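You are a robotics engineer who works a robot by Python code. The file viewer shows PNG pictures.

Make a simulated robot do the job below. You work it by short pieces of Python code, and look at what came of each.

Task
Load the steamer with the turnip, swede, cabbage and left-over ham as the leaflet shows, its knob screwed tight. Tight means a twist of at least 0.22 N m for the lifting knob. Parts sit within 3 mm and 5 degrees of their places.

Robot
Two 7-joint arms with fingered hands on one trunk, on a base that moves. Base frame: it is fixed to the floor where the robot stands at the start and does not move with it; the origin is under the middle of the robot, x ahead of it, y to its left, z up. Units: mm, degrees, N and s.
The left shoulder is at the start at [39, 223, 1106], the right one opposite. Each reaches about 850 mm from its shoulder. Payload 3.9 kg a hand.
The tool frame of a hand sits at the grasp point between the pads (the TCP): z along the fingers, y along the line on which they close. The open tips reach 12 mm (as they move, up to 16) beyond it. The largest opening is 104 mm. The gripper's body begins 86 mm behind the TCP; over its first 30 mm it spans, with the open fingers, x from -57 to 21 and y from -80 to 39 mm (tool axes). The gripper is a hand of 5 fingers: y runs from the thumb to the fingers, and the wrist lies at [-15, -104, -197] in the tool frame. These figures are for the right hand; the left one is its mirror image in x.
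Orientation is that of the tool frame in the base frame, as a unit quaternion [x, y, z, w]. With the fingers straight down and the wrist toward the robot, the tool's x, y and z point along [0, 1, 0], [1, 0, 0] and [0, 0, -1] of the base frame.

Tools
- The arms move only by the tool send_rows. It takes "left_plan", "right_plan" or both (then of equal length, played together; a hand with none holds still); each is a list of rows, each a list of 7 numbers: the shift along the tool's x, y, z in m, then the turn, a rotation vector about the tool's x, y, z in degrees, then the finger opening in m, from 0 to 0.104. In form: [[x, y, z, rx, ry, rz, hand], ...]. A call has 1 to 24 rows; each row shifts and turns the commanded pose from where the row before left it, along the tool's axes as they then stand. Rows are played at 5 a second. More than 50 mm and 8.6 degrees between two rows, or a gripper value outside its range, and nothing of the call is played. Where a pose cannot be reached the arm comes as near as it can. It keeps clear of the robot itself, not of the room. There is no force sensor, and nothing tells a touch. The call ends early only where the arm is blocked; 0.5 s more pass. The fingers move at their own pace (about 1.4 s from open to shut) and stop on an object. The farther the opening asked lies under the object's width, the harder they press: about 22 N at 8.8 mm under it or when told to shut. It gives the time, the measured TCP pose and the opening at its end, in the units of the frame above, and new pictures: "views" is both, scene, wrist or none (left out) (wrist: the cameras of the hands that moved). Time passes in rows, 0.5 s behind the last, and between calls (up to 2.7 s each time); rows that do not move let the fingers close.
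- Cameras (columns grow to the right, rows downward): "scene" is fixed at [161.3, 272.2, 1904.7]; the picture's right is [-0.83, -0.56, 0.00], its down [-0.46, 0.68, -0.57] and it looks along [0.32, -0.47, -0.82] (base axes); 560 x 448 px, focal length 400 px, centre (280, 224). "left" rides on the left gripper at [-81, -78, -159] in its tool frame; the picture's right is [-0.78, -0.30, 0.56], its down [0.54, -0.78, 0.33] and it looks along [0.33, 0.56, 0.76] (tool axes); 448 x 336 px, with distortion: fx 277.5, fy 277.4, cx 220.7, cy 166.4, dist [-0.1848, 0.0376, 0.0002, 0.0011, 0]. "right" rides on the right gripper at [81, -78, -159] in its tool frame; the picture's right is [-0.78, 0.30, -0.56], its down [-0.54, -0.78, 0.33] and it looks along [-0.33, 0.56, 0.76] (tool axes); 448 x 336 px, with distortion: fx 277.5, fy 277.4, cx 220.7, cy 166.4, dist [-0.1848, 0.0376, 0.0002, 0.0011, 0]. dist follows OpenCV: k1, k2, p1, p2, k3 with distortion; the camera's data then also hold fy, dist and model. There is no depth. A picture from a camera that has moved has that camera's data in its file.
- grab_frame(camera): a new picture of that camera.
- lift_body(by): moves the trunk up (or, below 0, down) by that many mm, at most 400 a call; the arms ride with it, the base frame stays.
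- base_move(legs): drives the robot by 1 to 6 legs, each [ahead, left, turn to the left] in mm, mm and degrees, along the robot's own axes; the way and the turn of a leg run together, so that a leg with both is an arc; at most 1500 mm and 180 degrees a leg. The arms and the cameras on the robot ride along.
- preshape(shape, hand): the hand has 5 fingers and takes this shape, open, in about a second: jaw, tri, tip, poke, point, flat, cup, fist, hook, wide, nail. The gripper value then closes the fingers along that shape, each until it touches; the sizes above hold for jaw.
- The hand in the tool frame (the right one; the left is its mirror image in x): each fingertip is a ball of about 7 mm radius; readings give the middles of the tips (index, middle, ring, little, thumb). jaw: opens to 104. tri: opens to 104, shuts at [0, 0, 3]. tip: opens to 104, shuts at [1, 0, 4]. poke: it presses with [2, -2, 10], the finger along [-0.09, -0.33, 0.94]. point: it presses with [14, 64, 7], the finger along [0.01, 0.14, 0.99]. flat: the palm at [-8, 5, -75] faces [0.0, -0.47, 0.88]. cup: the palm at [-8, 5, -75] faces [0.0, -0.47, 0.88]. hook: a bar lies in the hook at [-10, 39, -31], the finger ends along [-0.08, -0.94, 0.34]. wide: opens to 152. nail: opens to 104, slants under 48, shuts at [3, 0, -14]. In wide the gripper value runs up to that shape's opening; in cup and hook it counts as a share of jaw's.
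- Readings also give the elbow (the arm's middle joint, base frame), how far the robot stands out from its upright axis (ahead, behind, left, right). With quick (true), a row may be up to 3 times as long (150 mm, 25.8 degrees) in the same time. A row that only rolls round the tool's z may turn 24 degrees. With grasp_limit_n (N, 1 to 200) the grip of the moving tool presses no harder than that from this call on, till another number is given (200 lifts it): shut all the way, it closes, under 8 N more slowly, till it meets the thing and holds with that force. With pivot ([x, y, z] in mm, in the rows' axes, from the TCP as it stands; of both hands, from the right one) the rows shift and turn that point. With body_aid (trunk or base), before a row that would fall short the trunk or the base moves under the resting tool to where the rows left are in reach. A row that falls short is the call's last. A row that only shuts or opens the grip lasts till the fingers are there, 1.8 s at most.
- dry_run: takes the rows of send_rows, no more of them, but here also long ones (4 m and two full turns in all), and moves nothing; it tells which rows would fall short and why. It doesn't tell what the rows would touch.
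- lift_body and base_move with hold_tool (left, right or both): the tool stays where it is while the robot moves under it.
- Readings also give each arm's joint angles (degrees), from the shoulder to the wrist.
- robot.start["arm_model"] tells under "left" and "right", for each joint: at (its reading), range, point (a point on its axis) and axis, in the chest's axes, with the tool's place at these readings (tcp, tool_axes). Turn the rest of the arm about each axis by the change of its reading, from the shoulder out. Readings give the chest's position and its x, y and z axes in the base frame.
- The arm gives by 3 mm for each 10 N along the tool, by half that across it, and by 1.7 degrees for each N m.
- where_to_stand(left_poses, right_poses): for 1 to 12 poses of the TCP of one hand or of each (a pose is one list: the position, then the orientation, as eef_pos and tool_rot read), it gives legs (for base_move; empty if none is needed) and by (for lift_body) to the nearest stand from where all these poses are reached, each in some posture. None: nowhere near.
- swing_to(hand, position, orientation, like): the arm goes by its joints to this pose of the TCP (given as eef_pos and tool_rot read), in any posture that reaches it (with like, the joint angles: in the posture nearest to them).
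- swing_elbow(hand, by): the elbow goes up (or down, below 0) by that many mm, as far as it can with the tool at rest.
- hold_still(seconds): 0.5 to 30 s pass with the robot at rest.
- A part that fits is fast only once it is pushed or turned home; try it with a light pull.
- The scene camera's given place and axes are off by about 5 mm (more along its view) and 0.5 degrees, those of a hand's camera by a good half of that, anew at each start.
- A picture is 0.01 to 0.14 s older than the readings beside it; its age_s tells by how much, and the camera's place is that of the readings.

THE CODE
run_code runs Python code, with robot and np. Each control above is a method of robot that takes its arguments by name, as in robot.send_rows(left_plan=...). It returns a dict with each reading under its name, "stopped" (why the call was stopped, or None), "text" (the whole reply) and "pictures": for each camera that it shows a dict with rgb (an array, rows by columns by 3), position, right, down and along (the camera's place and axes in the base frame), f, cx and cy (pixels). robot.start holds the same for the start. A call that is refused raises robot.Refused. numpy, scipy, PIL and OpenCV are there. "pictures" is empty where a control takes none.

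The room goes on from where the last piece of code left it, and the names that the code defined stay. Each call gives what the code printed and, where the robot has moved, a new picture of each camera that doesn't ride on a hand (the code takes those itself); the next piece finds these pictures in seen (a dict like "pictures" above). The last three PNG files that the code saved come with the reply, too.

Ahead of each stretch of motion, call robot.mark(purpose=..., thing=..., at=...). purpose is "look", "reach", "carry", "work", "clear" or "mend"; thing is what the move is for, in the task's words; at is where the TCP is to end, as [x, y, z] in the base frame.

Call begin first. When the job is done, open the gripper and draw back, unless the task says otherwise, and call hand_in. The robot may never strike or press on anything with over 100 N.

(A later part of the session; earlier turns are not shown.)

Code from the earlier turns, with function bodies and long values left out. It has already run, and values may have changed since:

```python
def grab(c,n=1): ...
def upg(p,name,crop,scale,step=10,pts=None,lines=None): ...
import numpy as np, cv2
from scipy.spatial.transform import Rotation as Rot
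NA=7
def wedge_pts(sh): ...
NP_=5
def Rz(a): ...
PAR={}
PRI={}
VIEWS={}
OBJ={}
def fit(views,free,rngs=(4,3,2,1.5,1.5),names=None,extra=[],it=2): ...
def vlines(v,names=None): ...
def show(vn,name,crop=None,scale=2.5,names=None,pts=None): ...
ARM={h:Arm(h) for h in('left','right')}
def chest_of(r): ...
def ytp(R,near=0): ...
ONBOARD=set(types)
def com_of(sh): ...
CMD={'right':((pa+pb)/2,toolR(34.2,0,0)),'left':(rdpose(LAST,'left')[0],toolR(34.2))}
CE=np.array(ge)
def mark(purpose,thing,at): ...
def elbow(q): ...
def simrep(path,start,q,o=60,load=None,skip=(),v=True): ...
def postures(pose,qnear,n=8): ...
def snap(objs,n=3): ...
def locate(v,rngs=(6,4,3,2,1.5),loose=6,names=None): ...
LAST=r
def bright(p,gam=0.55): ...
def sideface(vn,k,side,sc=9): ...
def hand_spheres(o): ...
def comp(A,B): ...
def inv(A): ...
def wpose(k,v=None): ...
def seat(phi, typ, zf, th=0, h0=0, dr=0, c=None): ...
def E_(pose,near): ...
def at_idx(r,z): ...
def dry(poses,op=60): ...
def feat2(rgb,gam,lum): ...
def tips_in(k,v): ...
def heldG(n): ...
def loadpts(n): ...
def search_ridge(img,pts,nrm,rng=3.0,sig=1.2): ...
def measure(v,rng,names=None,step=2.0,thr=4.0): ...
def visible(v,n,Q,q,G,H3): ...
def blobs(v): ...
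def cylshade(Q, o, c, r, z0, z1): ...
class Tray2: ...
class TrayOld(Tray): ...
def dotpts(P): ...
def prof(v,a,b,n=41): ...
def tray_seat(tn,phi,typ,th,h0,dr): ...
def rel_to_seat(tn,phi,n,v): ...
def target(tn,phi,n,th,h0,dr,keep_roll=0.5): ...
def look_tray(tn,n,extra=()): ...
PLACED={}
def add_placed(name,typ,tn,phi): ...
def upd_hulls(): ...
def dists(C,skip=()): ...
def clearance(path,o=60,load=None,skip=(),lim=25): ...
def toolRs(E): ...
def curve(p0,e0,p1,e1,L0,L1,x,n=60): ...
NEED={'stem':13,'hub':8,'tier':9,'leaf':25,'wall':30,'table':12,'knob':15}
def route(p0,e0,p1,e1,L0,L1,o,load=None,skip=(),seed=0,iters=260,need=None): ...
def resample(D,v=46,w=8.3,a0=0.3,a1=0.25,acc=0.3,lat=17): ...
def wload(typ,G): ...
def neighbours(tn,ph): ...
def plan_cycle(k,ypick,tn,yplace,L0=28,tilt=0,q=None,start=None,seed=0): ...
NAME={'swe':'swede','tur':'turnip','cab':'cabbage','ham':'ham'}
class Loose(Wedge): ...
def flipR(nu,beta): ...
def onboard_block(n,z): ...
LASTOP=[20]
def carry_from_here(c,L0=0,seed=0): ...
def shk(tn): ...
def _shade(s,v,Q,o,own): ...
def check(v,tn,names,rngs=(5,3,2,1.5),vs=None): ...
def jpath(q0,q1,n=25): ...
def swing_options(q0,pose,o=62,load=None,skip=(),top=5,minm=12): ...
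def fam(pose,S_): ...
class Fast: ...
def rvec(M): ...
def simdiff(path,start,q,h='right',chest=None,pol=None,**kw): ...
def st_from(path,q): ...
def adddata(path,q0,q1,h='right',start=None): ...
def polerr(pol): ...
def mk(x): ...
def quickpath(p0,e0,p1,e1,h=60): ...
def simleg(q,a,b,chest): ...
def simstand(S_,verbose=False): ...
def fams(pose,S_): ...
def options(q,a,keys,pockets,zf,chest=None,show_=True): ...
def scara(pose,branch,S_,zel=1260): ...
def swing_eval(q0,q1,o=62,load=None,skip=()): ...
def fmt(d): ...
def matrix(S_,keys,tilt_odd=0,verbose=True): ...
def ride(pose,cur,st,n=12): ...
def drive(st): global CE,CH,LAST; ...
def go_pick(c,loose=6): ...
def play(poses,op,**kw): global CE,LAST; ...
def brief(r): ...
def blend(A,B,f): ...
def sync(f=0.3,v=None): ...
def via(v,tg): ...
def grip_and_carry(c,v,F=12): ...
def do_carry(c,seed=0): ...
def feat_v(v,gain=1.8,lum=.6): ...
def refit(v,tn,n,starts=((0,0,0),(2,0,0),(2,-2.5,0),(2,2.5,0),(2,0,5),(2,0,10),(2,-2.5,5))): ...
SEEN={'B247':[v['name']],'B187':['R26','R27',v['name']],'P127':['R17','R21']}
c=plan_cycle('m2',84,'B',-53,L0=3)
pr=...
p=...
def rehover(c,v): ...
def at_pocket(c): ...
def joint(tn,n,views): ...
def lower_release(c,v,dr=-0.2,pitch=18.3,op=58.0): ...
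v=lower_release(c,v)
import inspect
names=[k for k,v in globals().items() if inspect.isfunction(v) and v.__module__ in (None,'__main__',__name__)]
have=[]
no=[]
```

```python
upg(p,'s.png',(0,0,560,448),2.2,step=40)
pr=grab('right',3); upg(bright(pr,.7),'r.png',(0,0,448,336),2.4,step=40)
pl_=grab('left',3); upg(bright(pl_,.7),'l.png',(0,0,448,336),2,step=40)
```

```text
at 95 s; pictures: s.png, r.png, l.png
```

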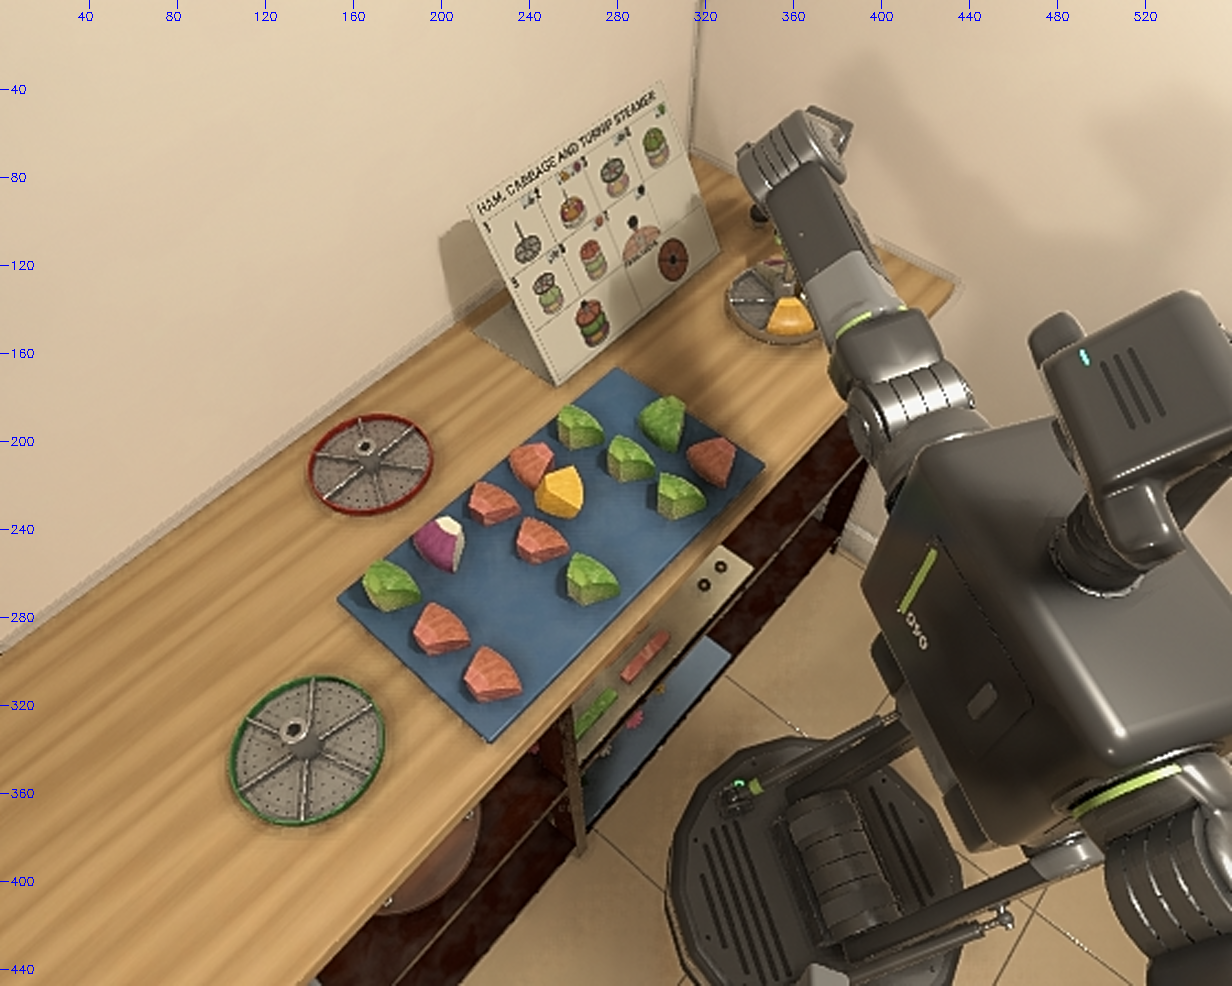

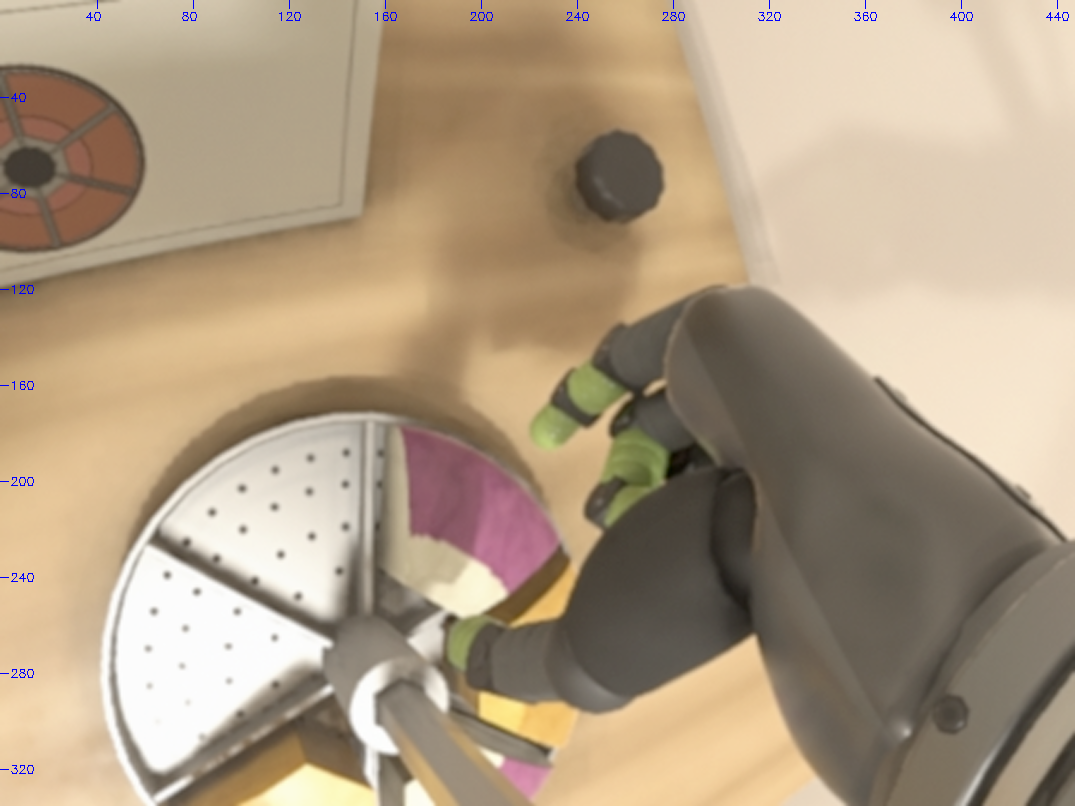

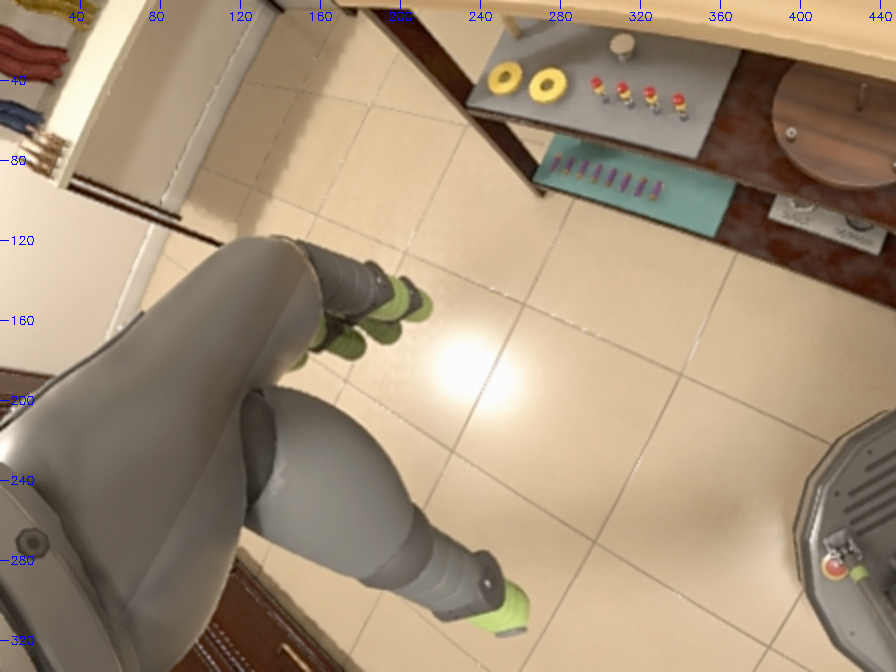

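```python
c=plan_cycle('f2',86,'B',67,L0=3)
print(c.keys())
for p_,R_ in c['A']: print(p_.round(),ytp(R_,0).round())
```

```text
f2 reach 22 len 791 {('hand', 'stem'): (12.9, 5)}
 rows 23 err 0.0 margin 4 (J1,row 22) end 4 maxdq 8 q [-62. 135.   3.  79.  30.  27.  76.] elbow [ 558. -323. 1342.] arm {} {}
  carry 20 len 694 {('hand', 'stem'): (14.3, 74)}
 rows 20 err 0.0 margin 8 (J1,row 0) end 34 maxdq 10 q [   3.  110. -113.   66.   41.   62.   40.] elbow [ 481. -550. 1345.] arm {'stem': (30, 19)} {}
dict_keys(['k', 'typ', 'G', 'gp', 'ge', 'A', 'B', 'D', 'tn', 'ph', 'yplace', 'q', 'end', 'tilt', 'L1'])
[ 610. -830.  969.] [-53.   1.  18.]
[ 622. -813.  977.] [-50.   1.  18.]
[ 640. -783.  986.] [-43.   1.  17.]
[ 657. -744.  994.] [-35.   1.  16.]
[ 670. -702. 1000.] [-27.   0.  15.]
[ 680. -660. 1005.] [-19.   0.  14.]
[ 686. -616. 1010.] [-11.   0.  13.]
[ 689. -572. 1013.] [-3.  0. 12.]
[ 690. -527. 1016.] [ 5.  0. 11.]
[ 690. -482. 1018.] [13.  0. 10.]
[ 689. -435. 1019.] [22.  0.  9.]
[ 687. -389. 1019.] [30.  0.  8.]
[ 686. -343. 1018.] [37.  0.  7.]
[ 685. -296. 1017.] [45.  0.  6.]
[ 686. -250. 1014.] [53.  0.  5.]
[ 689. -204. 1010.] [61.  0.  4.]
[ 693. -161. 1004.] [69.  0.  3.]
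[ 699. -126.  995.] [77.  0.  2.]
[ 703. -107.  985.] [82.  0.  2.]
[705. -99. 975.] [86.  0.  1.]
[705. -99. 959.] [87. -0.  1.]
[705. -99. 946.] [87. -0.  1.]
at 95 s; pictures: none, as the robot has not moved
```

```python
v=go_pick(c)
if v: show(v['name'],'r.png',None,2.4)
```

```text
DRY: every row is in reach
t 101.0 pos [709.3 -98.4 946.8] ytp [86.4 -0.1  1.1] err [3.9 0.6 0.9] op 62.7 q [-55 133   2  82  19  27  86] elb z 1361.6
R34 board fit 0.22 673 view-cmd [2.1 1.1 1. ] view-cam [-0.2  0.2  0.1] piece moved [ 0.1 -0.1  0.4] 0.24 174
at 101 s; pictures: scene, r.png
```

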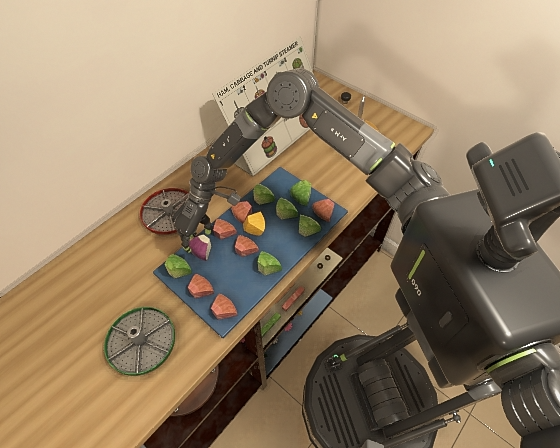

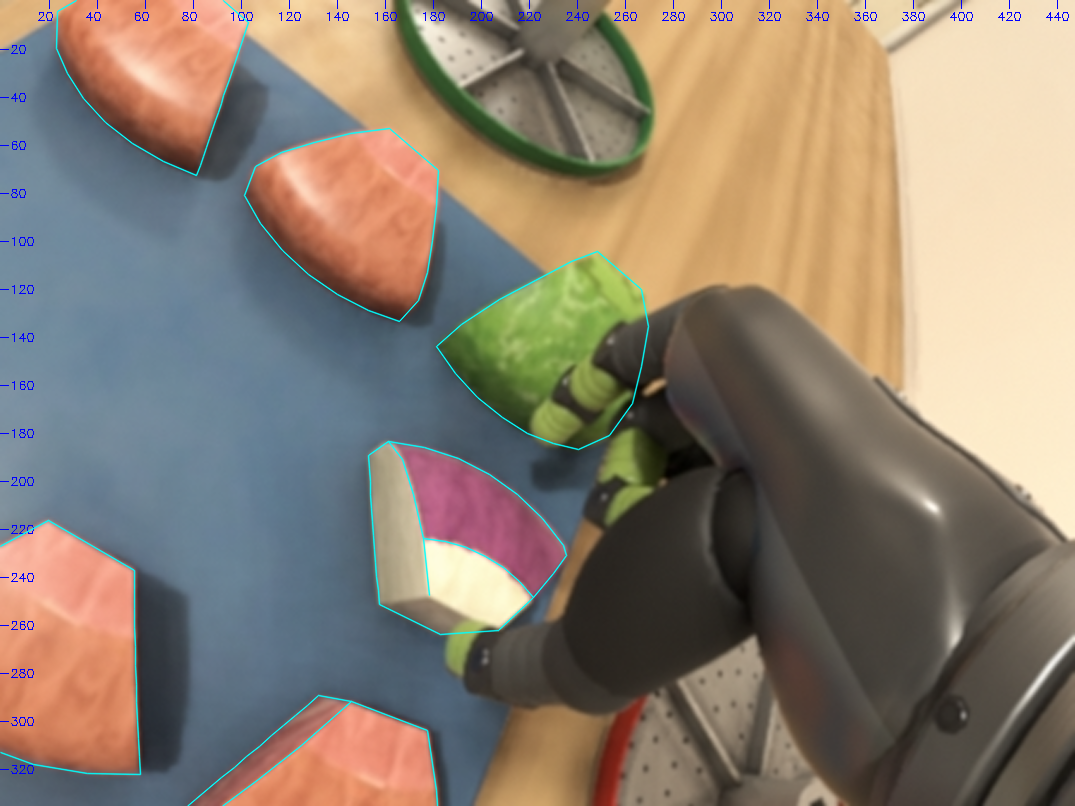

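```python
if v and v['ok']: v=grip_and_carry(c,v)
```

```text
t 103.6 pos [705.3 -99.5 913.7] ytp [86.9  0.   1.6] err [1.  0.6 0.5] op 48.5 q [-61 132   6  80  20  25  83] elb z 1336.2
gripped [-0.1  0.6 -0.3] 0.25 [[87.9, 0.6, 11.8], [23.1, 0.0, 13.7]]
carry 20 {('hand', 'stem'): (13.8, 74)}
 rows 20 err 0.0 margin 8 (J1,row 0) end 33 maxdq 11 q [   6.  110. -114.   66.   39.   61.   40.] elbow [ 478. -552. 1347.] arm {'stem': (30, 19)} {}
DRY: every row is in reach
t 108.6 pos [ 594.3 -721.   936.7] ytp [66.9 -0.1 18.4] err [ 2.1 -0.6 -0.8] op 47.9 q [  23  114 -118   66   23   57   48] elb z 1352.8
R36 tray fit 0.25 475 view corr [-0.3 -0.7  1.3 -0.2 -0.4  0.1] held [-0.1 -0.9 -0.1  1.7  0.9 -0.2] 0.17 138
('heel', array([ 1.9, -0.2, 15.5]), 'mid', array([ 3.3,  0. , 24.1]), 'yaw,tip,roll', array([-0.4, 18. ,  1.9])) [[88.2, 1.3, 12.4], [24.3, 0.7, 14.0]]
at 109 s; pictures: scene, r.png
```

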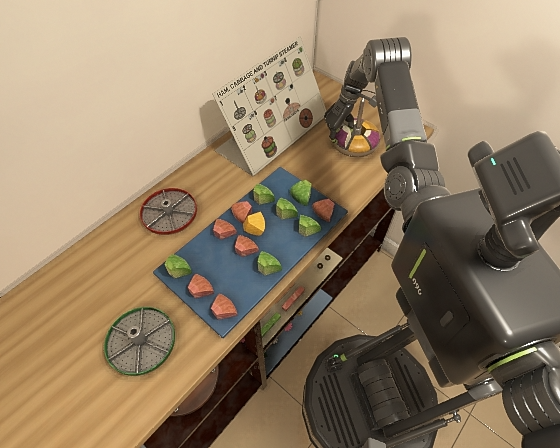

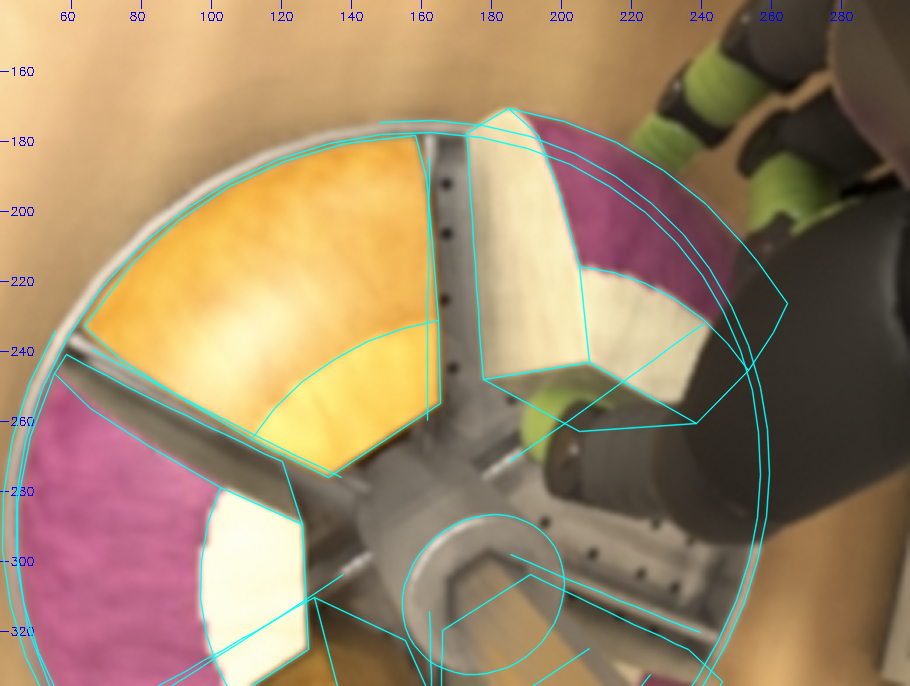

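```python
v=lower_release(c,v)
```

```text
th 17.8 h0 8.2 move [-1.4 -1.8 -7.4]
t 110.4 pos [ 592.6 -723.1  929.3] ytp [67.8  1.5 18.2] err [ 1.3 -0.9 -0.7] op 57.4 q [  25  114 -120   67   24   55   46] elb z 1353.2
t 111.7 pos [ 591.7 -723.9  959.8] ytp [67.8  1.5 18.2] err [-0.  -2.6 -0.2] op 57.8 q [  22  118 -116   69   22   57   47] elb z 1375.4
tray fit 0.21 503 [ 0.6 -2.6  1.4 -0.3 -0.3 -0. ]
118 ('mid', array([0.7, 1.6, 1. ]), 'yaw,tip,roll', array([0.3, 2.3, 0.4]))
112 ('mid', array([0.6, 1.6, 1.1]), 'yaw,tip,roll', array([0.2, 2.4, 0.3]))
  B67 mid [0.7 1.6 0.9] yaw,tip,roll [0.3 2.2 0.4] 0.17 139
at 112 s; pictures: scene, r.png
```

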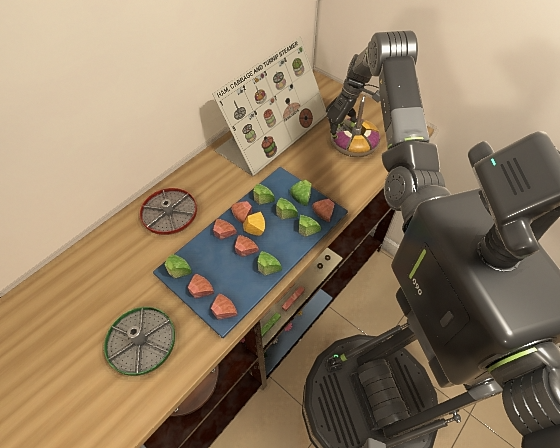

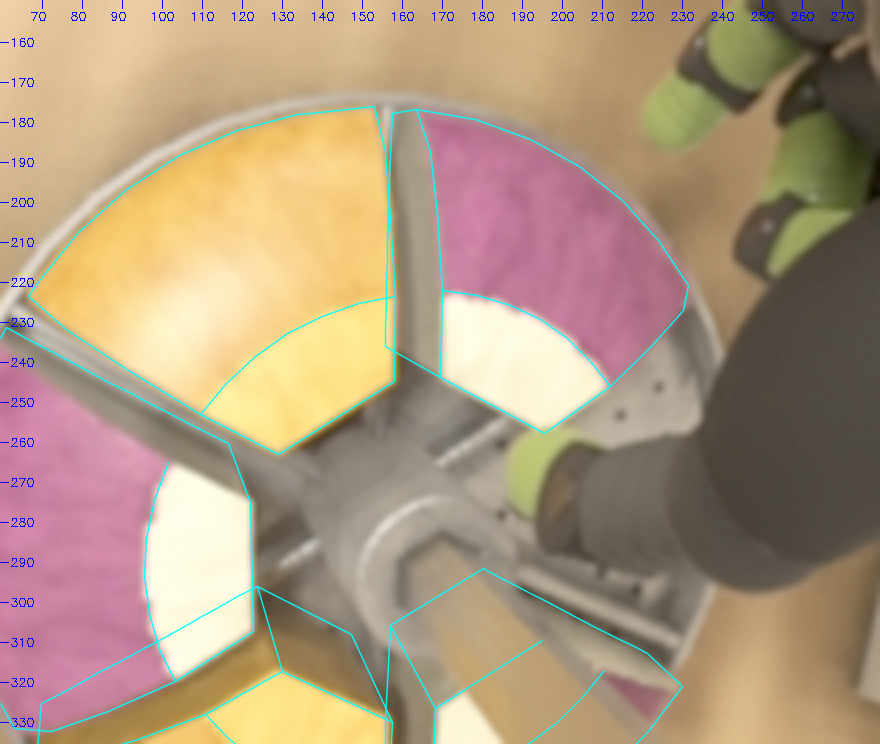

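```python
np.set_printoptions(precision=1,suppress=True,linewidth=170)
for o in (50,62,80,104): print(o); print(hand_spheres(o)[:21].round(1).tolist())
print(hand_spheres(62)[21:].round().tolist())
tU,RU=wpose('U'); print(tU,RU)
GU=(np.array([55.5-52,0,12.5-3.4]),np.array([[0,1,0],[-1,0,0],[0,0,1.]]).T)
GU=(GU[0],GU[1]@Rot.from_euler('x',1.8,degrees=True).as_matrix())
print('tips in wedge',(np.array([[0,32,3.4],[0,-32,3.4]])@GU[1].T+GU[0]+[52,0,0]))
gp=comp((tU,RU),GU); print(gp[0],ytp(gp[1],40))
upd_hulls(); print(clearance([gp],62,skip=['U'],lim=40)); print(postures(gp,LAST['right_joint angles']))
print(com_of(PAR['sh_swe']))
W=wedge_pts(PAR['sh_swe']); print(W.shape,NA,NP_); print(W[np.abs(W[:,1])<1e-6])
```

```text
50
[[0.0, -32.6, 2.9, 7.3], [0.0, -34.6, -3.1, 7.7], [0.0, -36.6, -9.0, 8.2], [0.0, -38.7, -15.0, 8.6], [0.0, -40.7, -21.0, 9.0], [0.0, -40.7, -21.0, 9.5], [0.7, -39.7, -34.7, 10.7], [1.3, -38.8, -48.3, 11.8], [2.0, -37.8, -62.0, 13.0], [2.0, -37.8, -62.0, 15.0], [0.0, -45.0, -98.0, 20.0], [0.0, 31.6, 3.7, 7.0], [0.5, 36.0, -3.1, 7.5], [1.0, 40.4, -10.0, 8.0], [1.0, 40.4, -10.0, 8.0], [2.0, 43.0, -22.5, 8.5], [3.0, 45.6, -35.0, 9.0], [3.0, 45.6, -35.0, 9.0], [5.3, 39.8, -50.0, 10.0], [7.7, 33.9, -65.0, 11.0], [10.0, 28.0, -80.0, 12.0]]
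62
[[0.0, -38.6, 2.9, 7.3], [0.0, -40.2, -3.1, 7.7], [0.0, -41.7, -9.0, 8.2], [0.0, -43.3, -15.0, 8.6], [0.0, -44.9, -21.0, 9.0], [0.0, -44.9, -21.0, 9.5], [0.7, -43.1, -34.7, 10.7], [1.3, -41.4, -48.3, 11.8], [2.0, -39.6, -62.0, 13.0], [2.0, -39.6, -62.0, 15.0], [0.0, -45.0, -98.0, 20.0], [0.0, 37.6, 3.7, 7.0], [0.5, 41.4, -3.1, 7.5], [1.0, 45.2, -10.0, 8.0], [1.0, 45.2, -10.0, 8.0], [2.0, 46.9, -22.5, 8.5], [3.0, 48.6, -35.0, 9.0], [3.0, 48.6, -35.0, 9.0], [5.3, 41.8, -50.0, 10.0], [7.7, 34.9, -65.0, 11.0], [10.0, 28.0, -80.0, 12.0]]
80
[[0.0, -47.6, 2.9, 7.3], [0.0, -48.5, -3.1, 7.7], [0.0, -49.4, -9.0, 8.2], [0.0, -50.3, -15.0, 8.6], [0.0, -51.2, -21.0, 9.0], [0.0, -51.2, -21.0, 9.5], [0.7, -48.2, -34.7, 10.7], [1.3, -45.3, -48.3, 11.8], [2.0, -42.3, -62.0, 13.0], [2.0, -42.3, -62.0, 15.0], [0.0, -45.0, -98.0, 20.0], [0.0, 46.6, 3.7, 7.0], [0.5, 49.5, -3.1, 7.5], [1.0, 52.4, -10.0, 8.0], [1.0, 52.4, -10.0, 8.0], [2.0, 52.8, -22.5, 8.5], [3.0, 53.1, -35.0, 9.0], [3.0, 53.1, -35.0, 9.0], [5.3, 44.8, -50.0, 10.0], [7.7, 36.4, -65.0, 11.0], [10.0, 28.0, -80.0, 12.0]]
104
[[0.0, -59.6, 2.9, 7.3], [0.0, -59.6, -3.1, 7.7], [0.0, -59.6, -9.0, 8.2], [0.0, -59.6, -15.0, 8.6], [0.0, -59.6, -21.0, 9.0], [0.0, -59.6, -21.0, 9.5], [0.7, -55.0, -34.7, 10.7], [1.3, -50.5, -48.3, 11.8], [2.0, -45.9, -62.0, 13.0], [2.0, -45.9, -62.0, 15.0], [0.0, -45.0, -98.0, 20.0], [0.0, 58.6, 3.7, 7.0], [0.5, 60.3, -3.1, 7.5], [1.0, 62.0, -10.0, 8.0], [1.0, 62.0, -10.0, 8.0], [2.0, 60.6, -22.5, 8.5], [3.0, 59.1, -35.0, 9.0], [3.0, 59.1, -35.0, 9.0], [5.3, 48.8, -50.0, 10.0], [7.7, 38.4, -65.0, 11.0], [10.0, 28.0, -80.0, 12.0]]
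[[-9.0, -4.0, -47.0, 8.0], [-9.0, 4.0, -41.0, 8.0], [-9.0, 12.0, -35.0, 8.0], [-9.0, 12.0, -35.0, 9.0], [-9.0, 24.0, -40.0, 9.0], [-9.0, 36.0, -46.0, 9.0], [-9.0, 36.0, -46.0, 10.0], [-9.0, 31.0, -66.0, 10.0], [-9.0, 26.0, -85.0, 10.0], [-27.0, -4.0, -54.0, 8.0], [-27.0, 4.0, -48.0, 8.0], [-27.0, 12.0, -42.0, 8.0], [-27.0, 12.0, -42.0, 9.0], [-27.0, 24.0, -48.0, 9.0], [-27.0, 36.0, -53.0, 9.0], [-27.0, 36.0, -53.0, 10.0], [-27.0, 31.0, -69.0, 10.0], [-27.0, 26.0, -85.0, 10.0], [-42.0, -4.0, -60.0, 8.0], [-42.0, 4.0, -54.0, 8.0], [-42.0, 12.0, -48.0, 8.0], [-42.0, 12.0, -48.0, 9.0], [-42.0, 24.0, -54.0, 9.0], [-42.0, 36.0, -59.0, 9.0], [-42.0, 36.0, -59.0, 10.0], [-42.0, 31.0, -72.0, 10.0], [-42.0, 26.0, -85.0, 10.0], [-42.0, 22.0, -88.0, 16.0], [-41.0, 5.0, -100.0, 17.0], [-39.0, -12.0, -112.0, 18.0], [-38.0, -28.0, -123.0, 18.0], [-37.0, -45.0, -135.0, 19.0], [-17.0, 22.0, -88.0, 16.0], [-17.0, 5.0, -100.0, 17.0], [-17.0, -12.0, -112.0, 18.0], [-17.0, -28.0, -123.0, 18.0], [-17.0, -45.0, -135.0, 19.0], [8.0, 22.0, -88.0, 16.0], [7.0, 5.0, -100.0, 17.0], [6.0, -12.0, -112.0, 18.0], [5.0, -28.0, -123.0, 18.0], [3.0, -45.0, -135.0, 19.0], [-15.0, -50.0, -140.0, 36.0], [-15.0, -65.0, -156.0, 36.0], [-15.0, -80.0, -172.0, 36.0], [-15.0, -104.0, -197.0, 55.0], [86.0, -86.0, -170.0, 27.0], [70.0, -86.0, -170.0, 14.0], [45.0, -86.0, -172.0, 14.0], [20.0, -86.0, -175.0, 14.0]]
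[ 624.5 -256.2  933. ] [[-0.7 -0.7  0.3]
 [-0.6  0.7  0.3]
 [-0.4  0.  -0.9]]
tips in wedge [[23.6  0.  13.5]
 [87.6  0.  11.5]]
[ 624.9 -255.8  923.2] [ 43.7  -0.1 -22.7]
{('hand', 'table'): (1.3, 0), ('hand', 'f5'): (34.7, 0), ('hand', 'f3'): (24.6, 0), ('hand', 'm5b'): (15.0, 0), ('hand', 'f4b'): (17.3, 0), ('hand', 'n5'): (39.7, 0), ('hand', 'm3'): (30.0, 0)}
[-38.  29.  38. 125.  47. -42.  -4.] [ 277. -573. 1020.] 19
[  31.  -13.   86.  125.   28. -101.  -73.] [ 308. -180.  974.] 10
[ 102.   21.  139.  125.  -35.  -95. -158.] [ 535. -195. 1299.] 8
[ -35.   25.   39.  125. -132.   45.  172.] [ 268. -558. 1004.] 0
[  35.  -13.   90.  125. -155.  103.  103.] [ 319. -165.  987.] 9
[135.  56. 144. 125. 131.  64. -13.] [ 546. -413. 1364.] 3
[ 16. 105. -74. 125. -46. -40. 140.] [ 488. -555. 1315.] 19
[-53. 131. -35. 125. 132.  71.  -6.] [ 553. -366. 1364.] 13
[ 130.  137. -145.  125. -145.   29. -160.] [ 319. -619. 1090.] 2
None
(array([56.9,  0. , 17. ]), np.float64(88.02303846046888))
(39, 3) 7 5
[[83.1  0.   0. ]
 [83.1  0.  18.6]
 [74.3 -0.  29.4]
 [61.8  0.  34.9]
 [47.6  0.  39.5]]
at 112 s; pictures: none, as the robot has not moved
```

```python
def GUof(zt=9.0,zi=12.0):
    a=np.degrees(np.arctan2(zi-zt,64)); R_=np.array([[0,1,0],[-1,0,0],[0,0,1.]]).T@Rot.from_euler('x',a,degrees=True).as_matrix()
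    return (np.array([56.0-52,0,(zt+zi)/2])-R_@[0,-.5,3.4],R_)
GU=GUof(); print((np.array([[0,31.6,3.7],[0,-32.6,2.9]])@GU[1].T+GU[0]+[52,0,0]))
gp=comp(wpose('U'),GU); ge=E_(gp,44); hov=(gp[0]-gp[1][:,2]*24,gp[1]); print(gp[0],ge,clearance([gp],62,skip=['U'],lim=25))
D,cl=route(CMD['right'][0],CE,hov[0],ge,3,12,62); A=resample(D); print(len(A),cl)
qA=simrep(A,CMD['right'],LAST['right_joint angles'],62)
qs=simdiff(A+[gp],CMD['right'],LAST['right_joint angles']); print(qs.round())
for p_,R_ in A: print(p_.round(),ytp(R_,0).round())
```

```text
[[23.9  0.  12.3]
 [88.   0.   8.5]]
[ 624.5 -256.2  925.1] [ 43.7  -0.1 -21.9] {('hand', 'table'): (3.7, 0), ('hand', 'm5b'): (14.9, 0), ('hand', 'f4b'): (18.1, 0)}
14 {('hand', 'stem'): (9.1, 0)}
 rows 14 err 0.3 margin 9 (J3,row 13) end 9 maxdq 26 q [ 118.  130. -138.  129.   29.  -27.   37.] elbow [ 340. -639. 1147.] arm {} {('hand', 'U'): (5.6, 13)}
[[  20.  119. -114.   71.   22.   56.   47.]
 [  16.  122. -108.   77.   22.   53.   49.]
 [  12.  126. -102.   85.   23.   49.   51.]
 [  12.  129.  -98.   92.   27.   46.   51.]
 [  14.  131.  -96.   99.   32.   43.   51.]
 [  18.  133.  -95.  106.   39.   38.   48.]
 [  27.  134.  -95.  113.   46.   31.   43.]
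 [  41.  134.  -98.  120.   54.   21.   34.]
 [  67.  134. -106.  127.   60.    3.   23.]
 [  92.  134. -114.  131.   54.  -16.   23.]
 [ 105.  132. -122.  132.   45.  -26.   28.]
 [ 113.  130. -129.  132.   37.  -29.   33.]
 [ 116.  130. -136.  130.   31.  -28.   36.]
 [ 118.  130. -138.  129.   29.  -27.   37.]
 [ 122.  129. -145.  125.   24.  -26.   38.]]
[ 592. -715.  970.] [68.  2. 18.]
[ 594. -691.  978.] [68.  2. 18.]
[ 598. -651.  986.] [67.  2. 17.]
[ 601. -605.  992.] [64.  1. 12.]
[ 604. -559.  996.] [61.  1.  6.]
[ 607. -512.  999.] [57.  1. -1.]
[ 609. -467. 1002.] [52.  1. -8.]
[ 611. -420. 1004.] [ 48.   0. -15.]
[ 612. -374. 1005.] [ 45.  -0. -20.]
[ 614. -328. 1004.] [ 44.  -0. -22.]
[ 616. -291.  996.] [ 44.  -0. -22.]
[ 618. -269.  981.] [ 44.  -0. -22.]
[ 618. -262.  960.] [ 44.  -0. -22.]
[ 618. -262.  947.] [ 44.  -0. -22.]
at 112 s; pictures: none, as the robot has not moved
```

```python
def tiltG(G,t): return (G[0]+G[1]@[0,0,3.4]-G[1]@Rot.from_euler('y',t,degrees=True).as_matrix()@[0,0,3.4],G[1]@Rot.from_euler('y',t,degrees=True).as_matrix())
tU,RU=wpose('U'); nuU=np.degrees(np.arctan2(-RU[1,0],-RU[0,0])); print(nuU, OBJ['U'].pts(PAR)[:,2].min())
def Uat(xy,nu,z=884): 
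    R_=Rz(nu-nuU)@RU; com=PAR['w_U'][:3]; t_=np.r_[xy,com[2]-897.2+z]+Rz(nu-nuU)@(tU-com); return t_,R_
A_=ARM['right']; print(A_.rg.tolist())
for tl in (-25,-15,0,15,25):
    G=tiltG(GU,tl); gp=comp(wpose('U'),G); ge=E_(gp,44); hov=(gp[0]-gp[1][:,2]*24,gp[1])
    D,cl=route(CMD['right'][0],CE,hov[0],ge,3,12,62,iters=60); A=resample(D)
    qs=simdiff(A+[gp],CMD['right'],LAST['right_joint angles']); m=np.minimum(qs-A_.rg[:,0],A_.rg[:,1]-qs)
    print('tilt',tl,'min|J6|',np.abs(qs[:,5]).min().round(),'margin',m.min().round(),qs[-1].round(),elbow(qs[-1]).round(),clearance([gp],62,skip=['U'],lim=15)); dry(A+[gp])
    for xy,nu in (((610,-570),25),((610,-570),45),((590,-550),70)):
        sp=comp(Uat(xy,nu),G); q1,e1,m1,el1,n1=simleg(qs[-1],(gp[0],ge),(sp[0],E_(sp,nu)),chest_of(LAST))
        q2,e2,m2,el2,n2=simleg(q1,(sp[0],E_(sp,nu)),(sp[0]-[40,20,0],np.array([nu,0,15.])),chest_of(LAST))
        print('    ',xy,nu,'err %.1f m %.0f'%(e1,m1),q1.round(),el1.round(),'| err %.1f m %.0f'%(e2,m2),q2.round(),el2.round())
```

```text
43.68639849022762 897.0079751891508
[[-66.0, 170.0], [-23.0, 147.0], [-147.0, 147.0], [2.0, 144.0], [-164.0, 164.0], [-115.0, 115.0], [-172.0, 172.0]]
tilt -25 min|J6| 8.0 margin 1.0 [  88.   95. -138.  133.  -21.  -68.   92.] [ 491. -560. 1238.] {('hand', 'table'): (3.7, 0)}
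DRY: right hand would fall short: row 10, 11 (row 10: joint 4 at its end (1 is at the shoulder); short by 8.0 mm and 1.0 degrees; another posture of the arm reaches the last pose; with body_aid the robot looks for a place from which the rows are in reach)
     (610, -570) 25 err 0.0 m 0 [  87.  147. -135.  118.  -49.  -26.  105.] [ 226. -671. 1250.] | err 0.2 m 0 [  38.  128. -110.  105.   -0.   12.  103.] [ 381. -607. 1393.]
     (610, -570) 45 err 0.2 m 0 [  60.  127. -138.  106.  -92.  -46.  157.] [ 347. -645. 1333.] | err 119.4 m 4 [   1.  126. -108.  120.  -81.  -51.  168.] [ 456. -524. 1428.]
     (590, -550) 70 err 22.1 m 0 [  78.  137. -135.   95.   26.   44.   13.] [ 282. -668. 1285.] | err 0.0 m 7 [  14.  123. -101.  102.   29.   32.   40.] [ 441. -557. 1406.]
tilt -15 min|J6| 3.0 margin 1.0 [ 104.  108. -146.  132.  -18.  -48.   85.] [ 436. -608. 1214.] {('hand', 'table'): (3.7, 0)}
DRY: every row is in reach
     (610, -570) 25 err 0.0 m 0 [  85.  147. -132.  112.  -71.  -15.  135.] [ 228. -671. 1262.] | err 0.4 m 0 [  50.  130. -112.  105.  -39.   15.  137.] [ 351. -628. 1375.]
     (610, -570) 45 err 8.2 m 1 [  75.  137. -134.  100.   50.   31.   12.] [ 286. -665. 1300.] | err 0.0 m 8 [   9.  122. -101.  100.   49.   30.   46.] [ 453. -547. 1404.]
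     (590, -550) 70 err 0.0 m 2 [  88.  140. -129.   89.   -3.   48.   45.] [ 266. -671. 1248.] | err 0.0 m 6 [  31.  125. -106.  102.    5.   29.   59.] [ 405. -591. 1396.]
tilt 0 min|J6| 4.0 margin 3.0 [ 121.  128. -144.  125.   22.  -25.   41.] [ 352. -633. 1139.] {('hand', 'table'): (3.7, 0), ('hand', 'm5b'): (14.9, 0)}
DRY: every row is in reach
     (610, -570) 25 err 0.0 m 2 [  79.  141. -132.  102.   51.   22.   28.] [ 264. -669. 1287.] | err 0.0 m 5 [  16.  124. -103.  104.   58.   20.   53.] [ 436. -559. 1410.]
     (610, -570) 45 err 0.0 m 11 [  58.  122. -136.   88.   54.   54.   29.] [ 378. -634. 1325.] | err 0.0 m 15 [  14.  122. -103.  100.   42.   28.   50.] [ 442. -558. 1404.]
     (590, -550) 70 err 0.0 m 14 [  42.  110. -132.   77.   48.   75.   25.] [ 443. -598. 1315.] | err 0.0 m 16 [  14.  122. -101.  102.   29.   33.   40.] [ 442. -556. 1406.]
tilt 15 min|J6| 17.0 margin 18.0 [ 39. 105. -93. 116.  99.  25.  -0.] [ 469. -578. 1304.] {('hand', 'table'): (3.7, 0), ('hand', 'm5b'): (6.2, 0)}
DRY: every row is in reach
     (610, -570) 25 err 0.0 m 22 [  15.  105. -124.   89.   89.   77.   34.] [ 476. -567. 1317.] | err 0.0 m 16 [  4. 122. -99. 104.  70.  26.  46.] [ 460. -535. 1410.]
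     (610, -570) 45 err 0.0 m 24 [   8.   99. -120.   73.   76.   88.   38.] [ 490. -560. 1287.] | err 0.0 m 19 [  0. 121. -98. 100.  57.  34.  40.] [ 471. -529. 1402.]
     (590, -550) 70 err 0.0 m 21 [   4.   97. -110.   62.   55.   94.   36.] [ 495. -555. 1271.] | err 0.0 m 18 [  1. 121. -96. 101.  43.  37.  29.] [ 468. -529. 1406.]
tilt 25 min|J6| 33.0 margin 21.0 [ 22. 104. -81. 108.  75.  33.  31.] [ 485. -561. 1307.] {('hand', 'table'): (3.7, 0), ('hand', 'f5'): (12.1, 0), ('hand', 'm5b'): (1.5, 0)}
DRY: every row is in reach
     (610, -570) 25 err 0.0 m 25 [  -2.   98. -115.   79.   90.   90.   47.] [ 495. -554. 1280.] | err 0.0 m 18 [ -6. 121. -95. 104.  77.  32.  42.] [ 480. -513. 1406.]
     (610, -570) 45 err 0.0 m 17 [  -7.   93. -110.   60.   77.   98.   50.] [ 496. -555. 1249.] | err 0.0 m 20 [ -8. 120. -94. 100.  64.  39.  37.] [ 487. -512. 1398.]
     (590, -550) 70 err 0.0 m 12 [ -8.  90. -98.  49.  52. 103.  48.] [ 497. -554. 1235.] | err 0.0 m 16 [ -6. 121. -93. 101.  49.  40.  25.] [ 480. -515. 1403.]
at 112 s; pictures: scene
```

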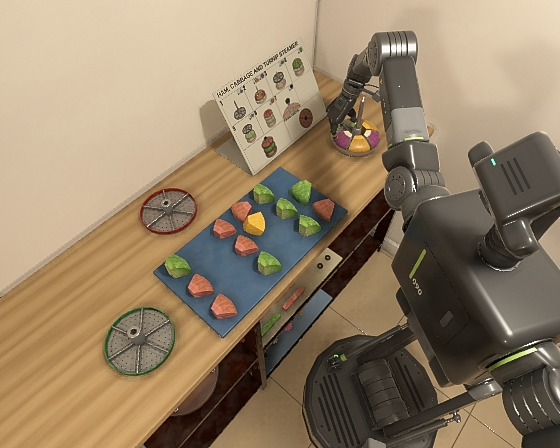

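```python
for tl,zi in ((12,12),(12,14),(15,14)):
    G=tiltG(GUof(9,zi),tl); gp=comp(wpose('U'),G); S=hand_spheres(62); C=S[:,:3]@gp[1].T+gp[0]; d=dists(C,skip=())
    print(tl,zi,ytp(gp[1],44))
    for k,x in d.items():
        x=x-S[:,3]; i=x.argmin()
        if x[i]<25: print('   ',k,round(x[i],1),S[i])
```

```text
12 12 [ 48.3 -11.2 -22.3]
    table 3.7 [  0.  -38.6   2.9   7.3]
    f5 23.2 [-42.  -4. -60.   8.]
    U 3.6 [  0.  -38.6   2.9   7.3]
    m5b 7.8 [  2.  -39.6 -62.   15. ]
    f4b 18.2 [ 0.  37.6  3.7  7. ]
12 14 [ 47.9 -11.4 -20.5]
    table 3.9 [  0.  -38.6   2.9   7.3]
    f5 23.0 [-42.  -4. -60.   8.]
    U 3.5 [  0.  -38.6   2.9   7.3]
    f3 23.8 [ 0.  37.6  3.7  7. ]
    m5b 9.4 [  2.  -39.6 -62.   15. ]
    f4b 16.9 [ 0.  37.6  3.7  7. ]
15 14 [ 49.  -14.2 -20.7]
    table 3.9 [  0.  -38.6   2.9   7.3]
    f5 20.2 [-42.  -4. -60.   8.]
    U 3.5 [  0.  -38.6   2.9   7.3]
    f3 23.8 [ 0.  37.6  3.7  7. ]
    m5b 7.8 [  2.  -39.6 -62.   15. ]
    f4b 16.9 [ 0.  37.6  3.7  7. ]
at 112 s; pictures: none, as the robot has not moved
```

```python
G=tiltG(GUof(9,14),13); gp=comp(wpose('U'),G); ge=E_(gp,44); hov=(gp[0]-gp[1][:,2]*32,gp[1])
D,cl=route(CMD['right'][0],CE,hov[0],ge,3,14,62); A=resample(D); print(len(A),cl); simrep(A,CMD['right'],LAST['right_joint angles'],62)
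if dry(A+[gp]):
    mark('mend','swede',gp[0]); play(A,np.r_[58,58,[62]*(len(A)-2)])
    v=snap(list(ONBOARD)); o=locate(v,rngs=(10,8,6,4,3,2,1.5),loose=6,names=[x for x in ONBOARD if x!='U']); print(o[1:],PAR['v_'+v['name']])
    w0=PAR['w_U'].copy(); PRI['w_U']=(w0.copy(),np.array([2,2,1,4,4,4.])); print(fit([v['name']],['w_U'],names=['U'],rngs=(3,2,1.5),extra=[onboard_block('U',897.2)])[1:],PAR['w_U']-w0)
    show(v['name'],'r.png',None,2.4)
```

```text
14 {('hand', 'stem'): (9.1, 0), ('hand', 'm5b'): (11.8, 67)}
 rows 14 err 0.3 margin 16 (J2,row 6) end 24 maxdq 24 q [ 51. 112. -98. 120. 104.  16.  -6.] elbow [ 437. -602. 1315.] arm {} {('hand', 'U'): (9.3, 13), ('hand', 'm5b'): (10.8, 13)}
DRY: every row is in reach
t 115.6 pos [ 623.3 -269.9  952.9] ytp [ 48.4 -12.3 -20.4] err [ 0.6 -0.8 -0.5] op 60.6 q [  89  118 -122  121   50   -4   38] elb z 1241.6
(np.float64(0.1867462159085069), 606) [-0.3 -1.2  0.5 -0.   0.   0. ]
(np.float64(0.12166941749575011), 102) [ 0.7 -0.1  0.8 -0.1 -3.7 -2.2]
at 116 s; pictures: scene, r.png
```

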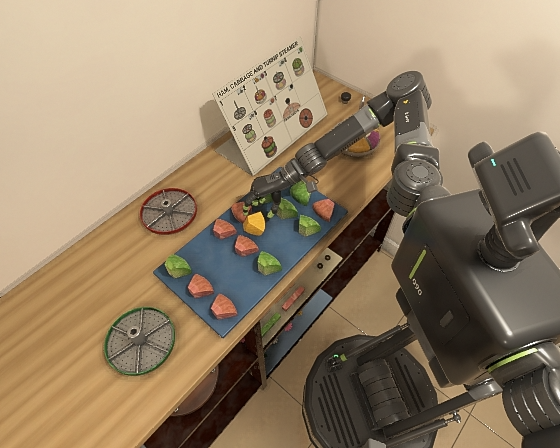

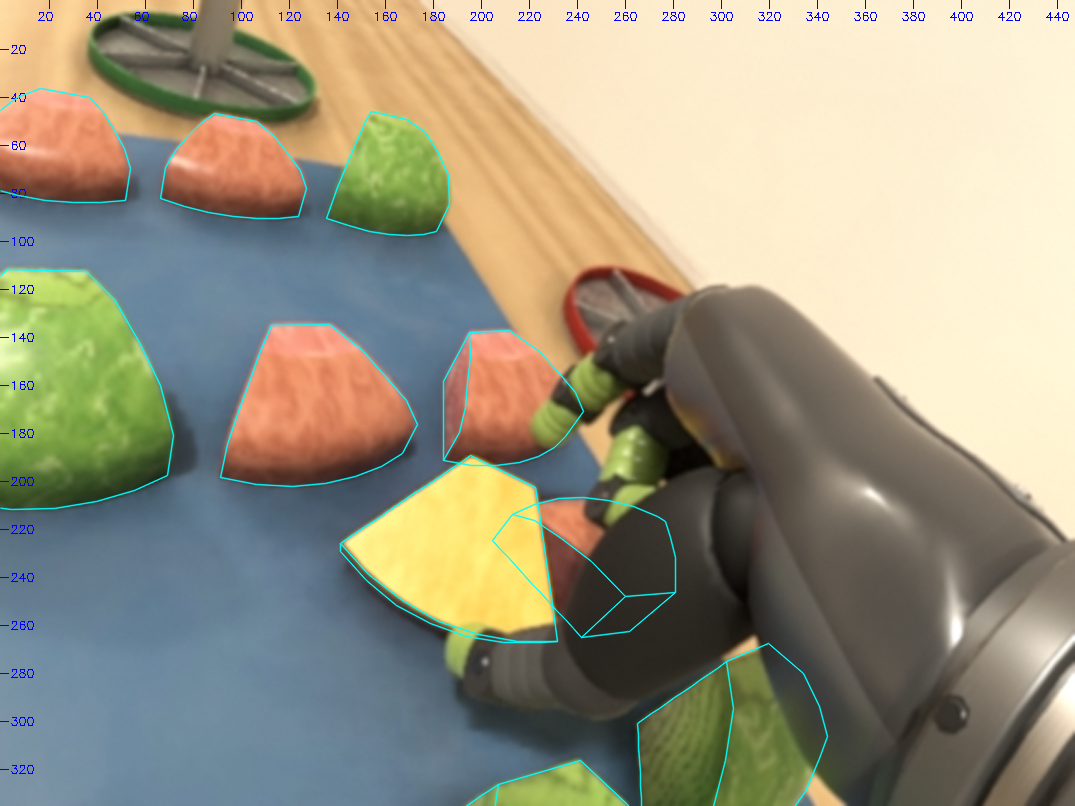

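```python
tU,RU=wpose('U'); print('beta',np.degrees(np.arcsin(-RU[2,0])),'roll',np.degrees(np.arcsin(RU[2,1])),'nu',np.degrees(np.arctan2(-RU[1,0],-RU[0,0])),'low',OBJ['U'].pts(PAR)[:,2].min())
print('E',tU+RU@[29.5-52,0,39.5]-[0,0,897.2],'heel',tU+RU@[83.1-52,0,0]-[0,0,897.2])
Uviews=[n for n,w in VIEWS.items() if 'U' in w['objs']] if 'objs' in v else None; print(Uviews, v.keys())
upg(bright(v['p'],.8),'r.png',(120,160,280,300),6,lines=vlines(v,['U']))
```

```text
beta 27.550858341562403 roll -2.211797275054541 nu 42.78482103615546 low 897.2801850459075
E [ 653.2 -231.6   11.8] heel [ 603.8 -275.    22. ]
['S9', 'R18', 'R19', 'R20', 'R23', 'R24', 'R25', 'R29', 'S10', 'R30', 'R31', 'R34', 'R35', 'R38'] dict_keys(['name', 'p', 'cam', 'objs', 'mask', 'F', 'R', 'pos', 'tool', 'k', 'rd'])
at 116 s; pictures: r.png
```

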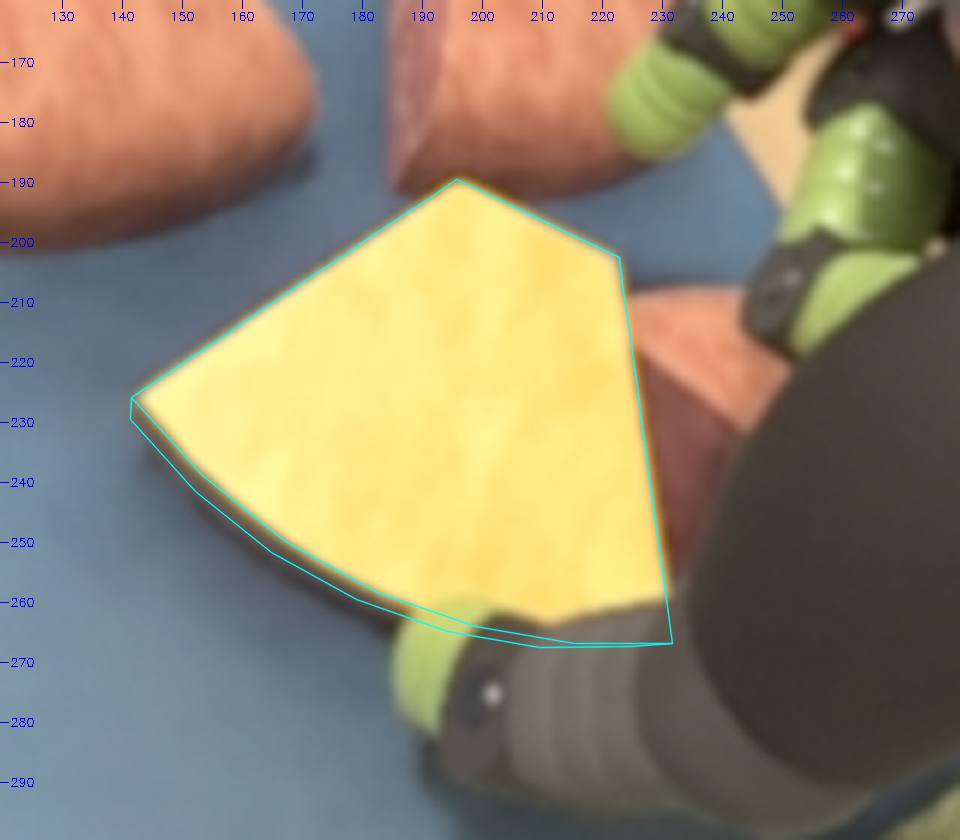

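```python
print(fit(['R38','R34','R31','R30','R24','R23'],['w_U'],names=['U'],rngs=(2,1.5),extra=[onboard_block('U',897.2)])[1:],PAR['w_U']-w0)
tU,RU=wpose('U'); print('beta',np.degrees(np.arcsin(-RU[2,0])),'roll',np.degrees(np.arcsin(RU[2,1])),'nu',np.degrees(np.arctan2(-RU[1,0],-RU[0,0])))
upd_hulls(); sync(.3,v); G=tiltG(GUof(9.3,14.5),13); gpw=comp(wpose('U'),G); gp=via(v,gpw); print(clearance([gpw],62,lim=12),gp[0]-CMD['right'][0])
p0=CMD['right']; down=[(blend(p0,gp,f)[0],blend(p0,gp,min(1,f*2))[1]) for f in (.3,.62,.87,1)]
print(clearance(down,62,lim=6))
if dry(down):
    mark('mend','swede',gp[0]); r=play(down+[gp],62)
    v=snap(list(ONBOARD)); o=locate(v,names=[x for x in ONBOARD if x!='U'],loose=2); w1=PAR['w_U'].copy(); PRI['w_U']=(w1.copy(),np.array([2,2,1,2,2,3.])); print(fit([v['name']],['w_U'],names=['U'],rngs=(3,2,1.5),extra=[onboard_block('U',897.2)])[1:],PAR['w_U']-w1)
    tp=tips_in('U',v); print(tp)
    if abs(tp[0,1])<2.5 and abs(tp[1,1])<2.5 and 6<tp[1,2]<13:
        r=play([gp],0,grasp_limit_n=12)
        v=snap(list(ONBOARD)); o=locate(v,names=[x for x in ONBOARD if x!='U'],loose=2); w1=PAR['w_U'].copy(); PRI['w_U']=(w1.copy(),np.array([2,2,2,4,4,4.])); print(fit([v['name']],['w_U'],names=['U'],rngs=(3,2,1.5))[1:],PAR['w_U']-w1); print(tips_in('U',v))
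    upg(bright(v['p'],.8),'r.png',(120,140,280,300),5.5,lines=vlines(v,['U']))
```

```text
(np.float64(0.12658138056731777), 111) [ 0.8  0.2  0.9  0.8 -4.  -1.9]
beta 28.319857708775167 roll -1.6455001739200246 nu 42.74679853258073
{('hand', 'table'): (2.1, 0), ('hand', 'U'): (3.5, 0), ('hand', 'm5b'): (8.3, 0)} [  3.1  11.2 -29.4]
{('hand', 'table'): (1.5, 3), ('hand', 'U'): (3.0, 1), ('hand', 'm5b'): (5.2, 2)}
DRY: every row is in reach
t 116.8 pos [ 627.  -258.5  923.2] ytp [ 47.3 -10.2 -24.1] err [ 1.2 -0.6 -0.7] op 60.6 q [ 113  124 -141  119   39   -9   36] elb z 1170.1
(np.float64(0.15536495124319666), 105) [-0.2 -0.2 -0.2  0.3  1.   0.1]
[[18.1  0.2 15.6]
 [94.3 -0.3 10.4]]
t 118.1 pos [ 626.9 -258.2  923.4] ytp [ 47.3 -10.2 -24.1] err [ 1.1 -0.3 -0.5] op 47.5 q [ 113  124 -141  119   39   -9   36] elb z 1170.1
(np.float64(0.12923207545336063), 89) [ 0.8  1.3 -0.7 -0.3  2.5 -0. ]
[[25.3  0.8 13. ]
 [89.  -0.6  9.7]]
at 118 s; pictures: scene, r.png
```

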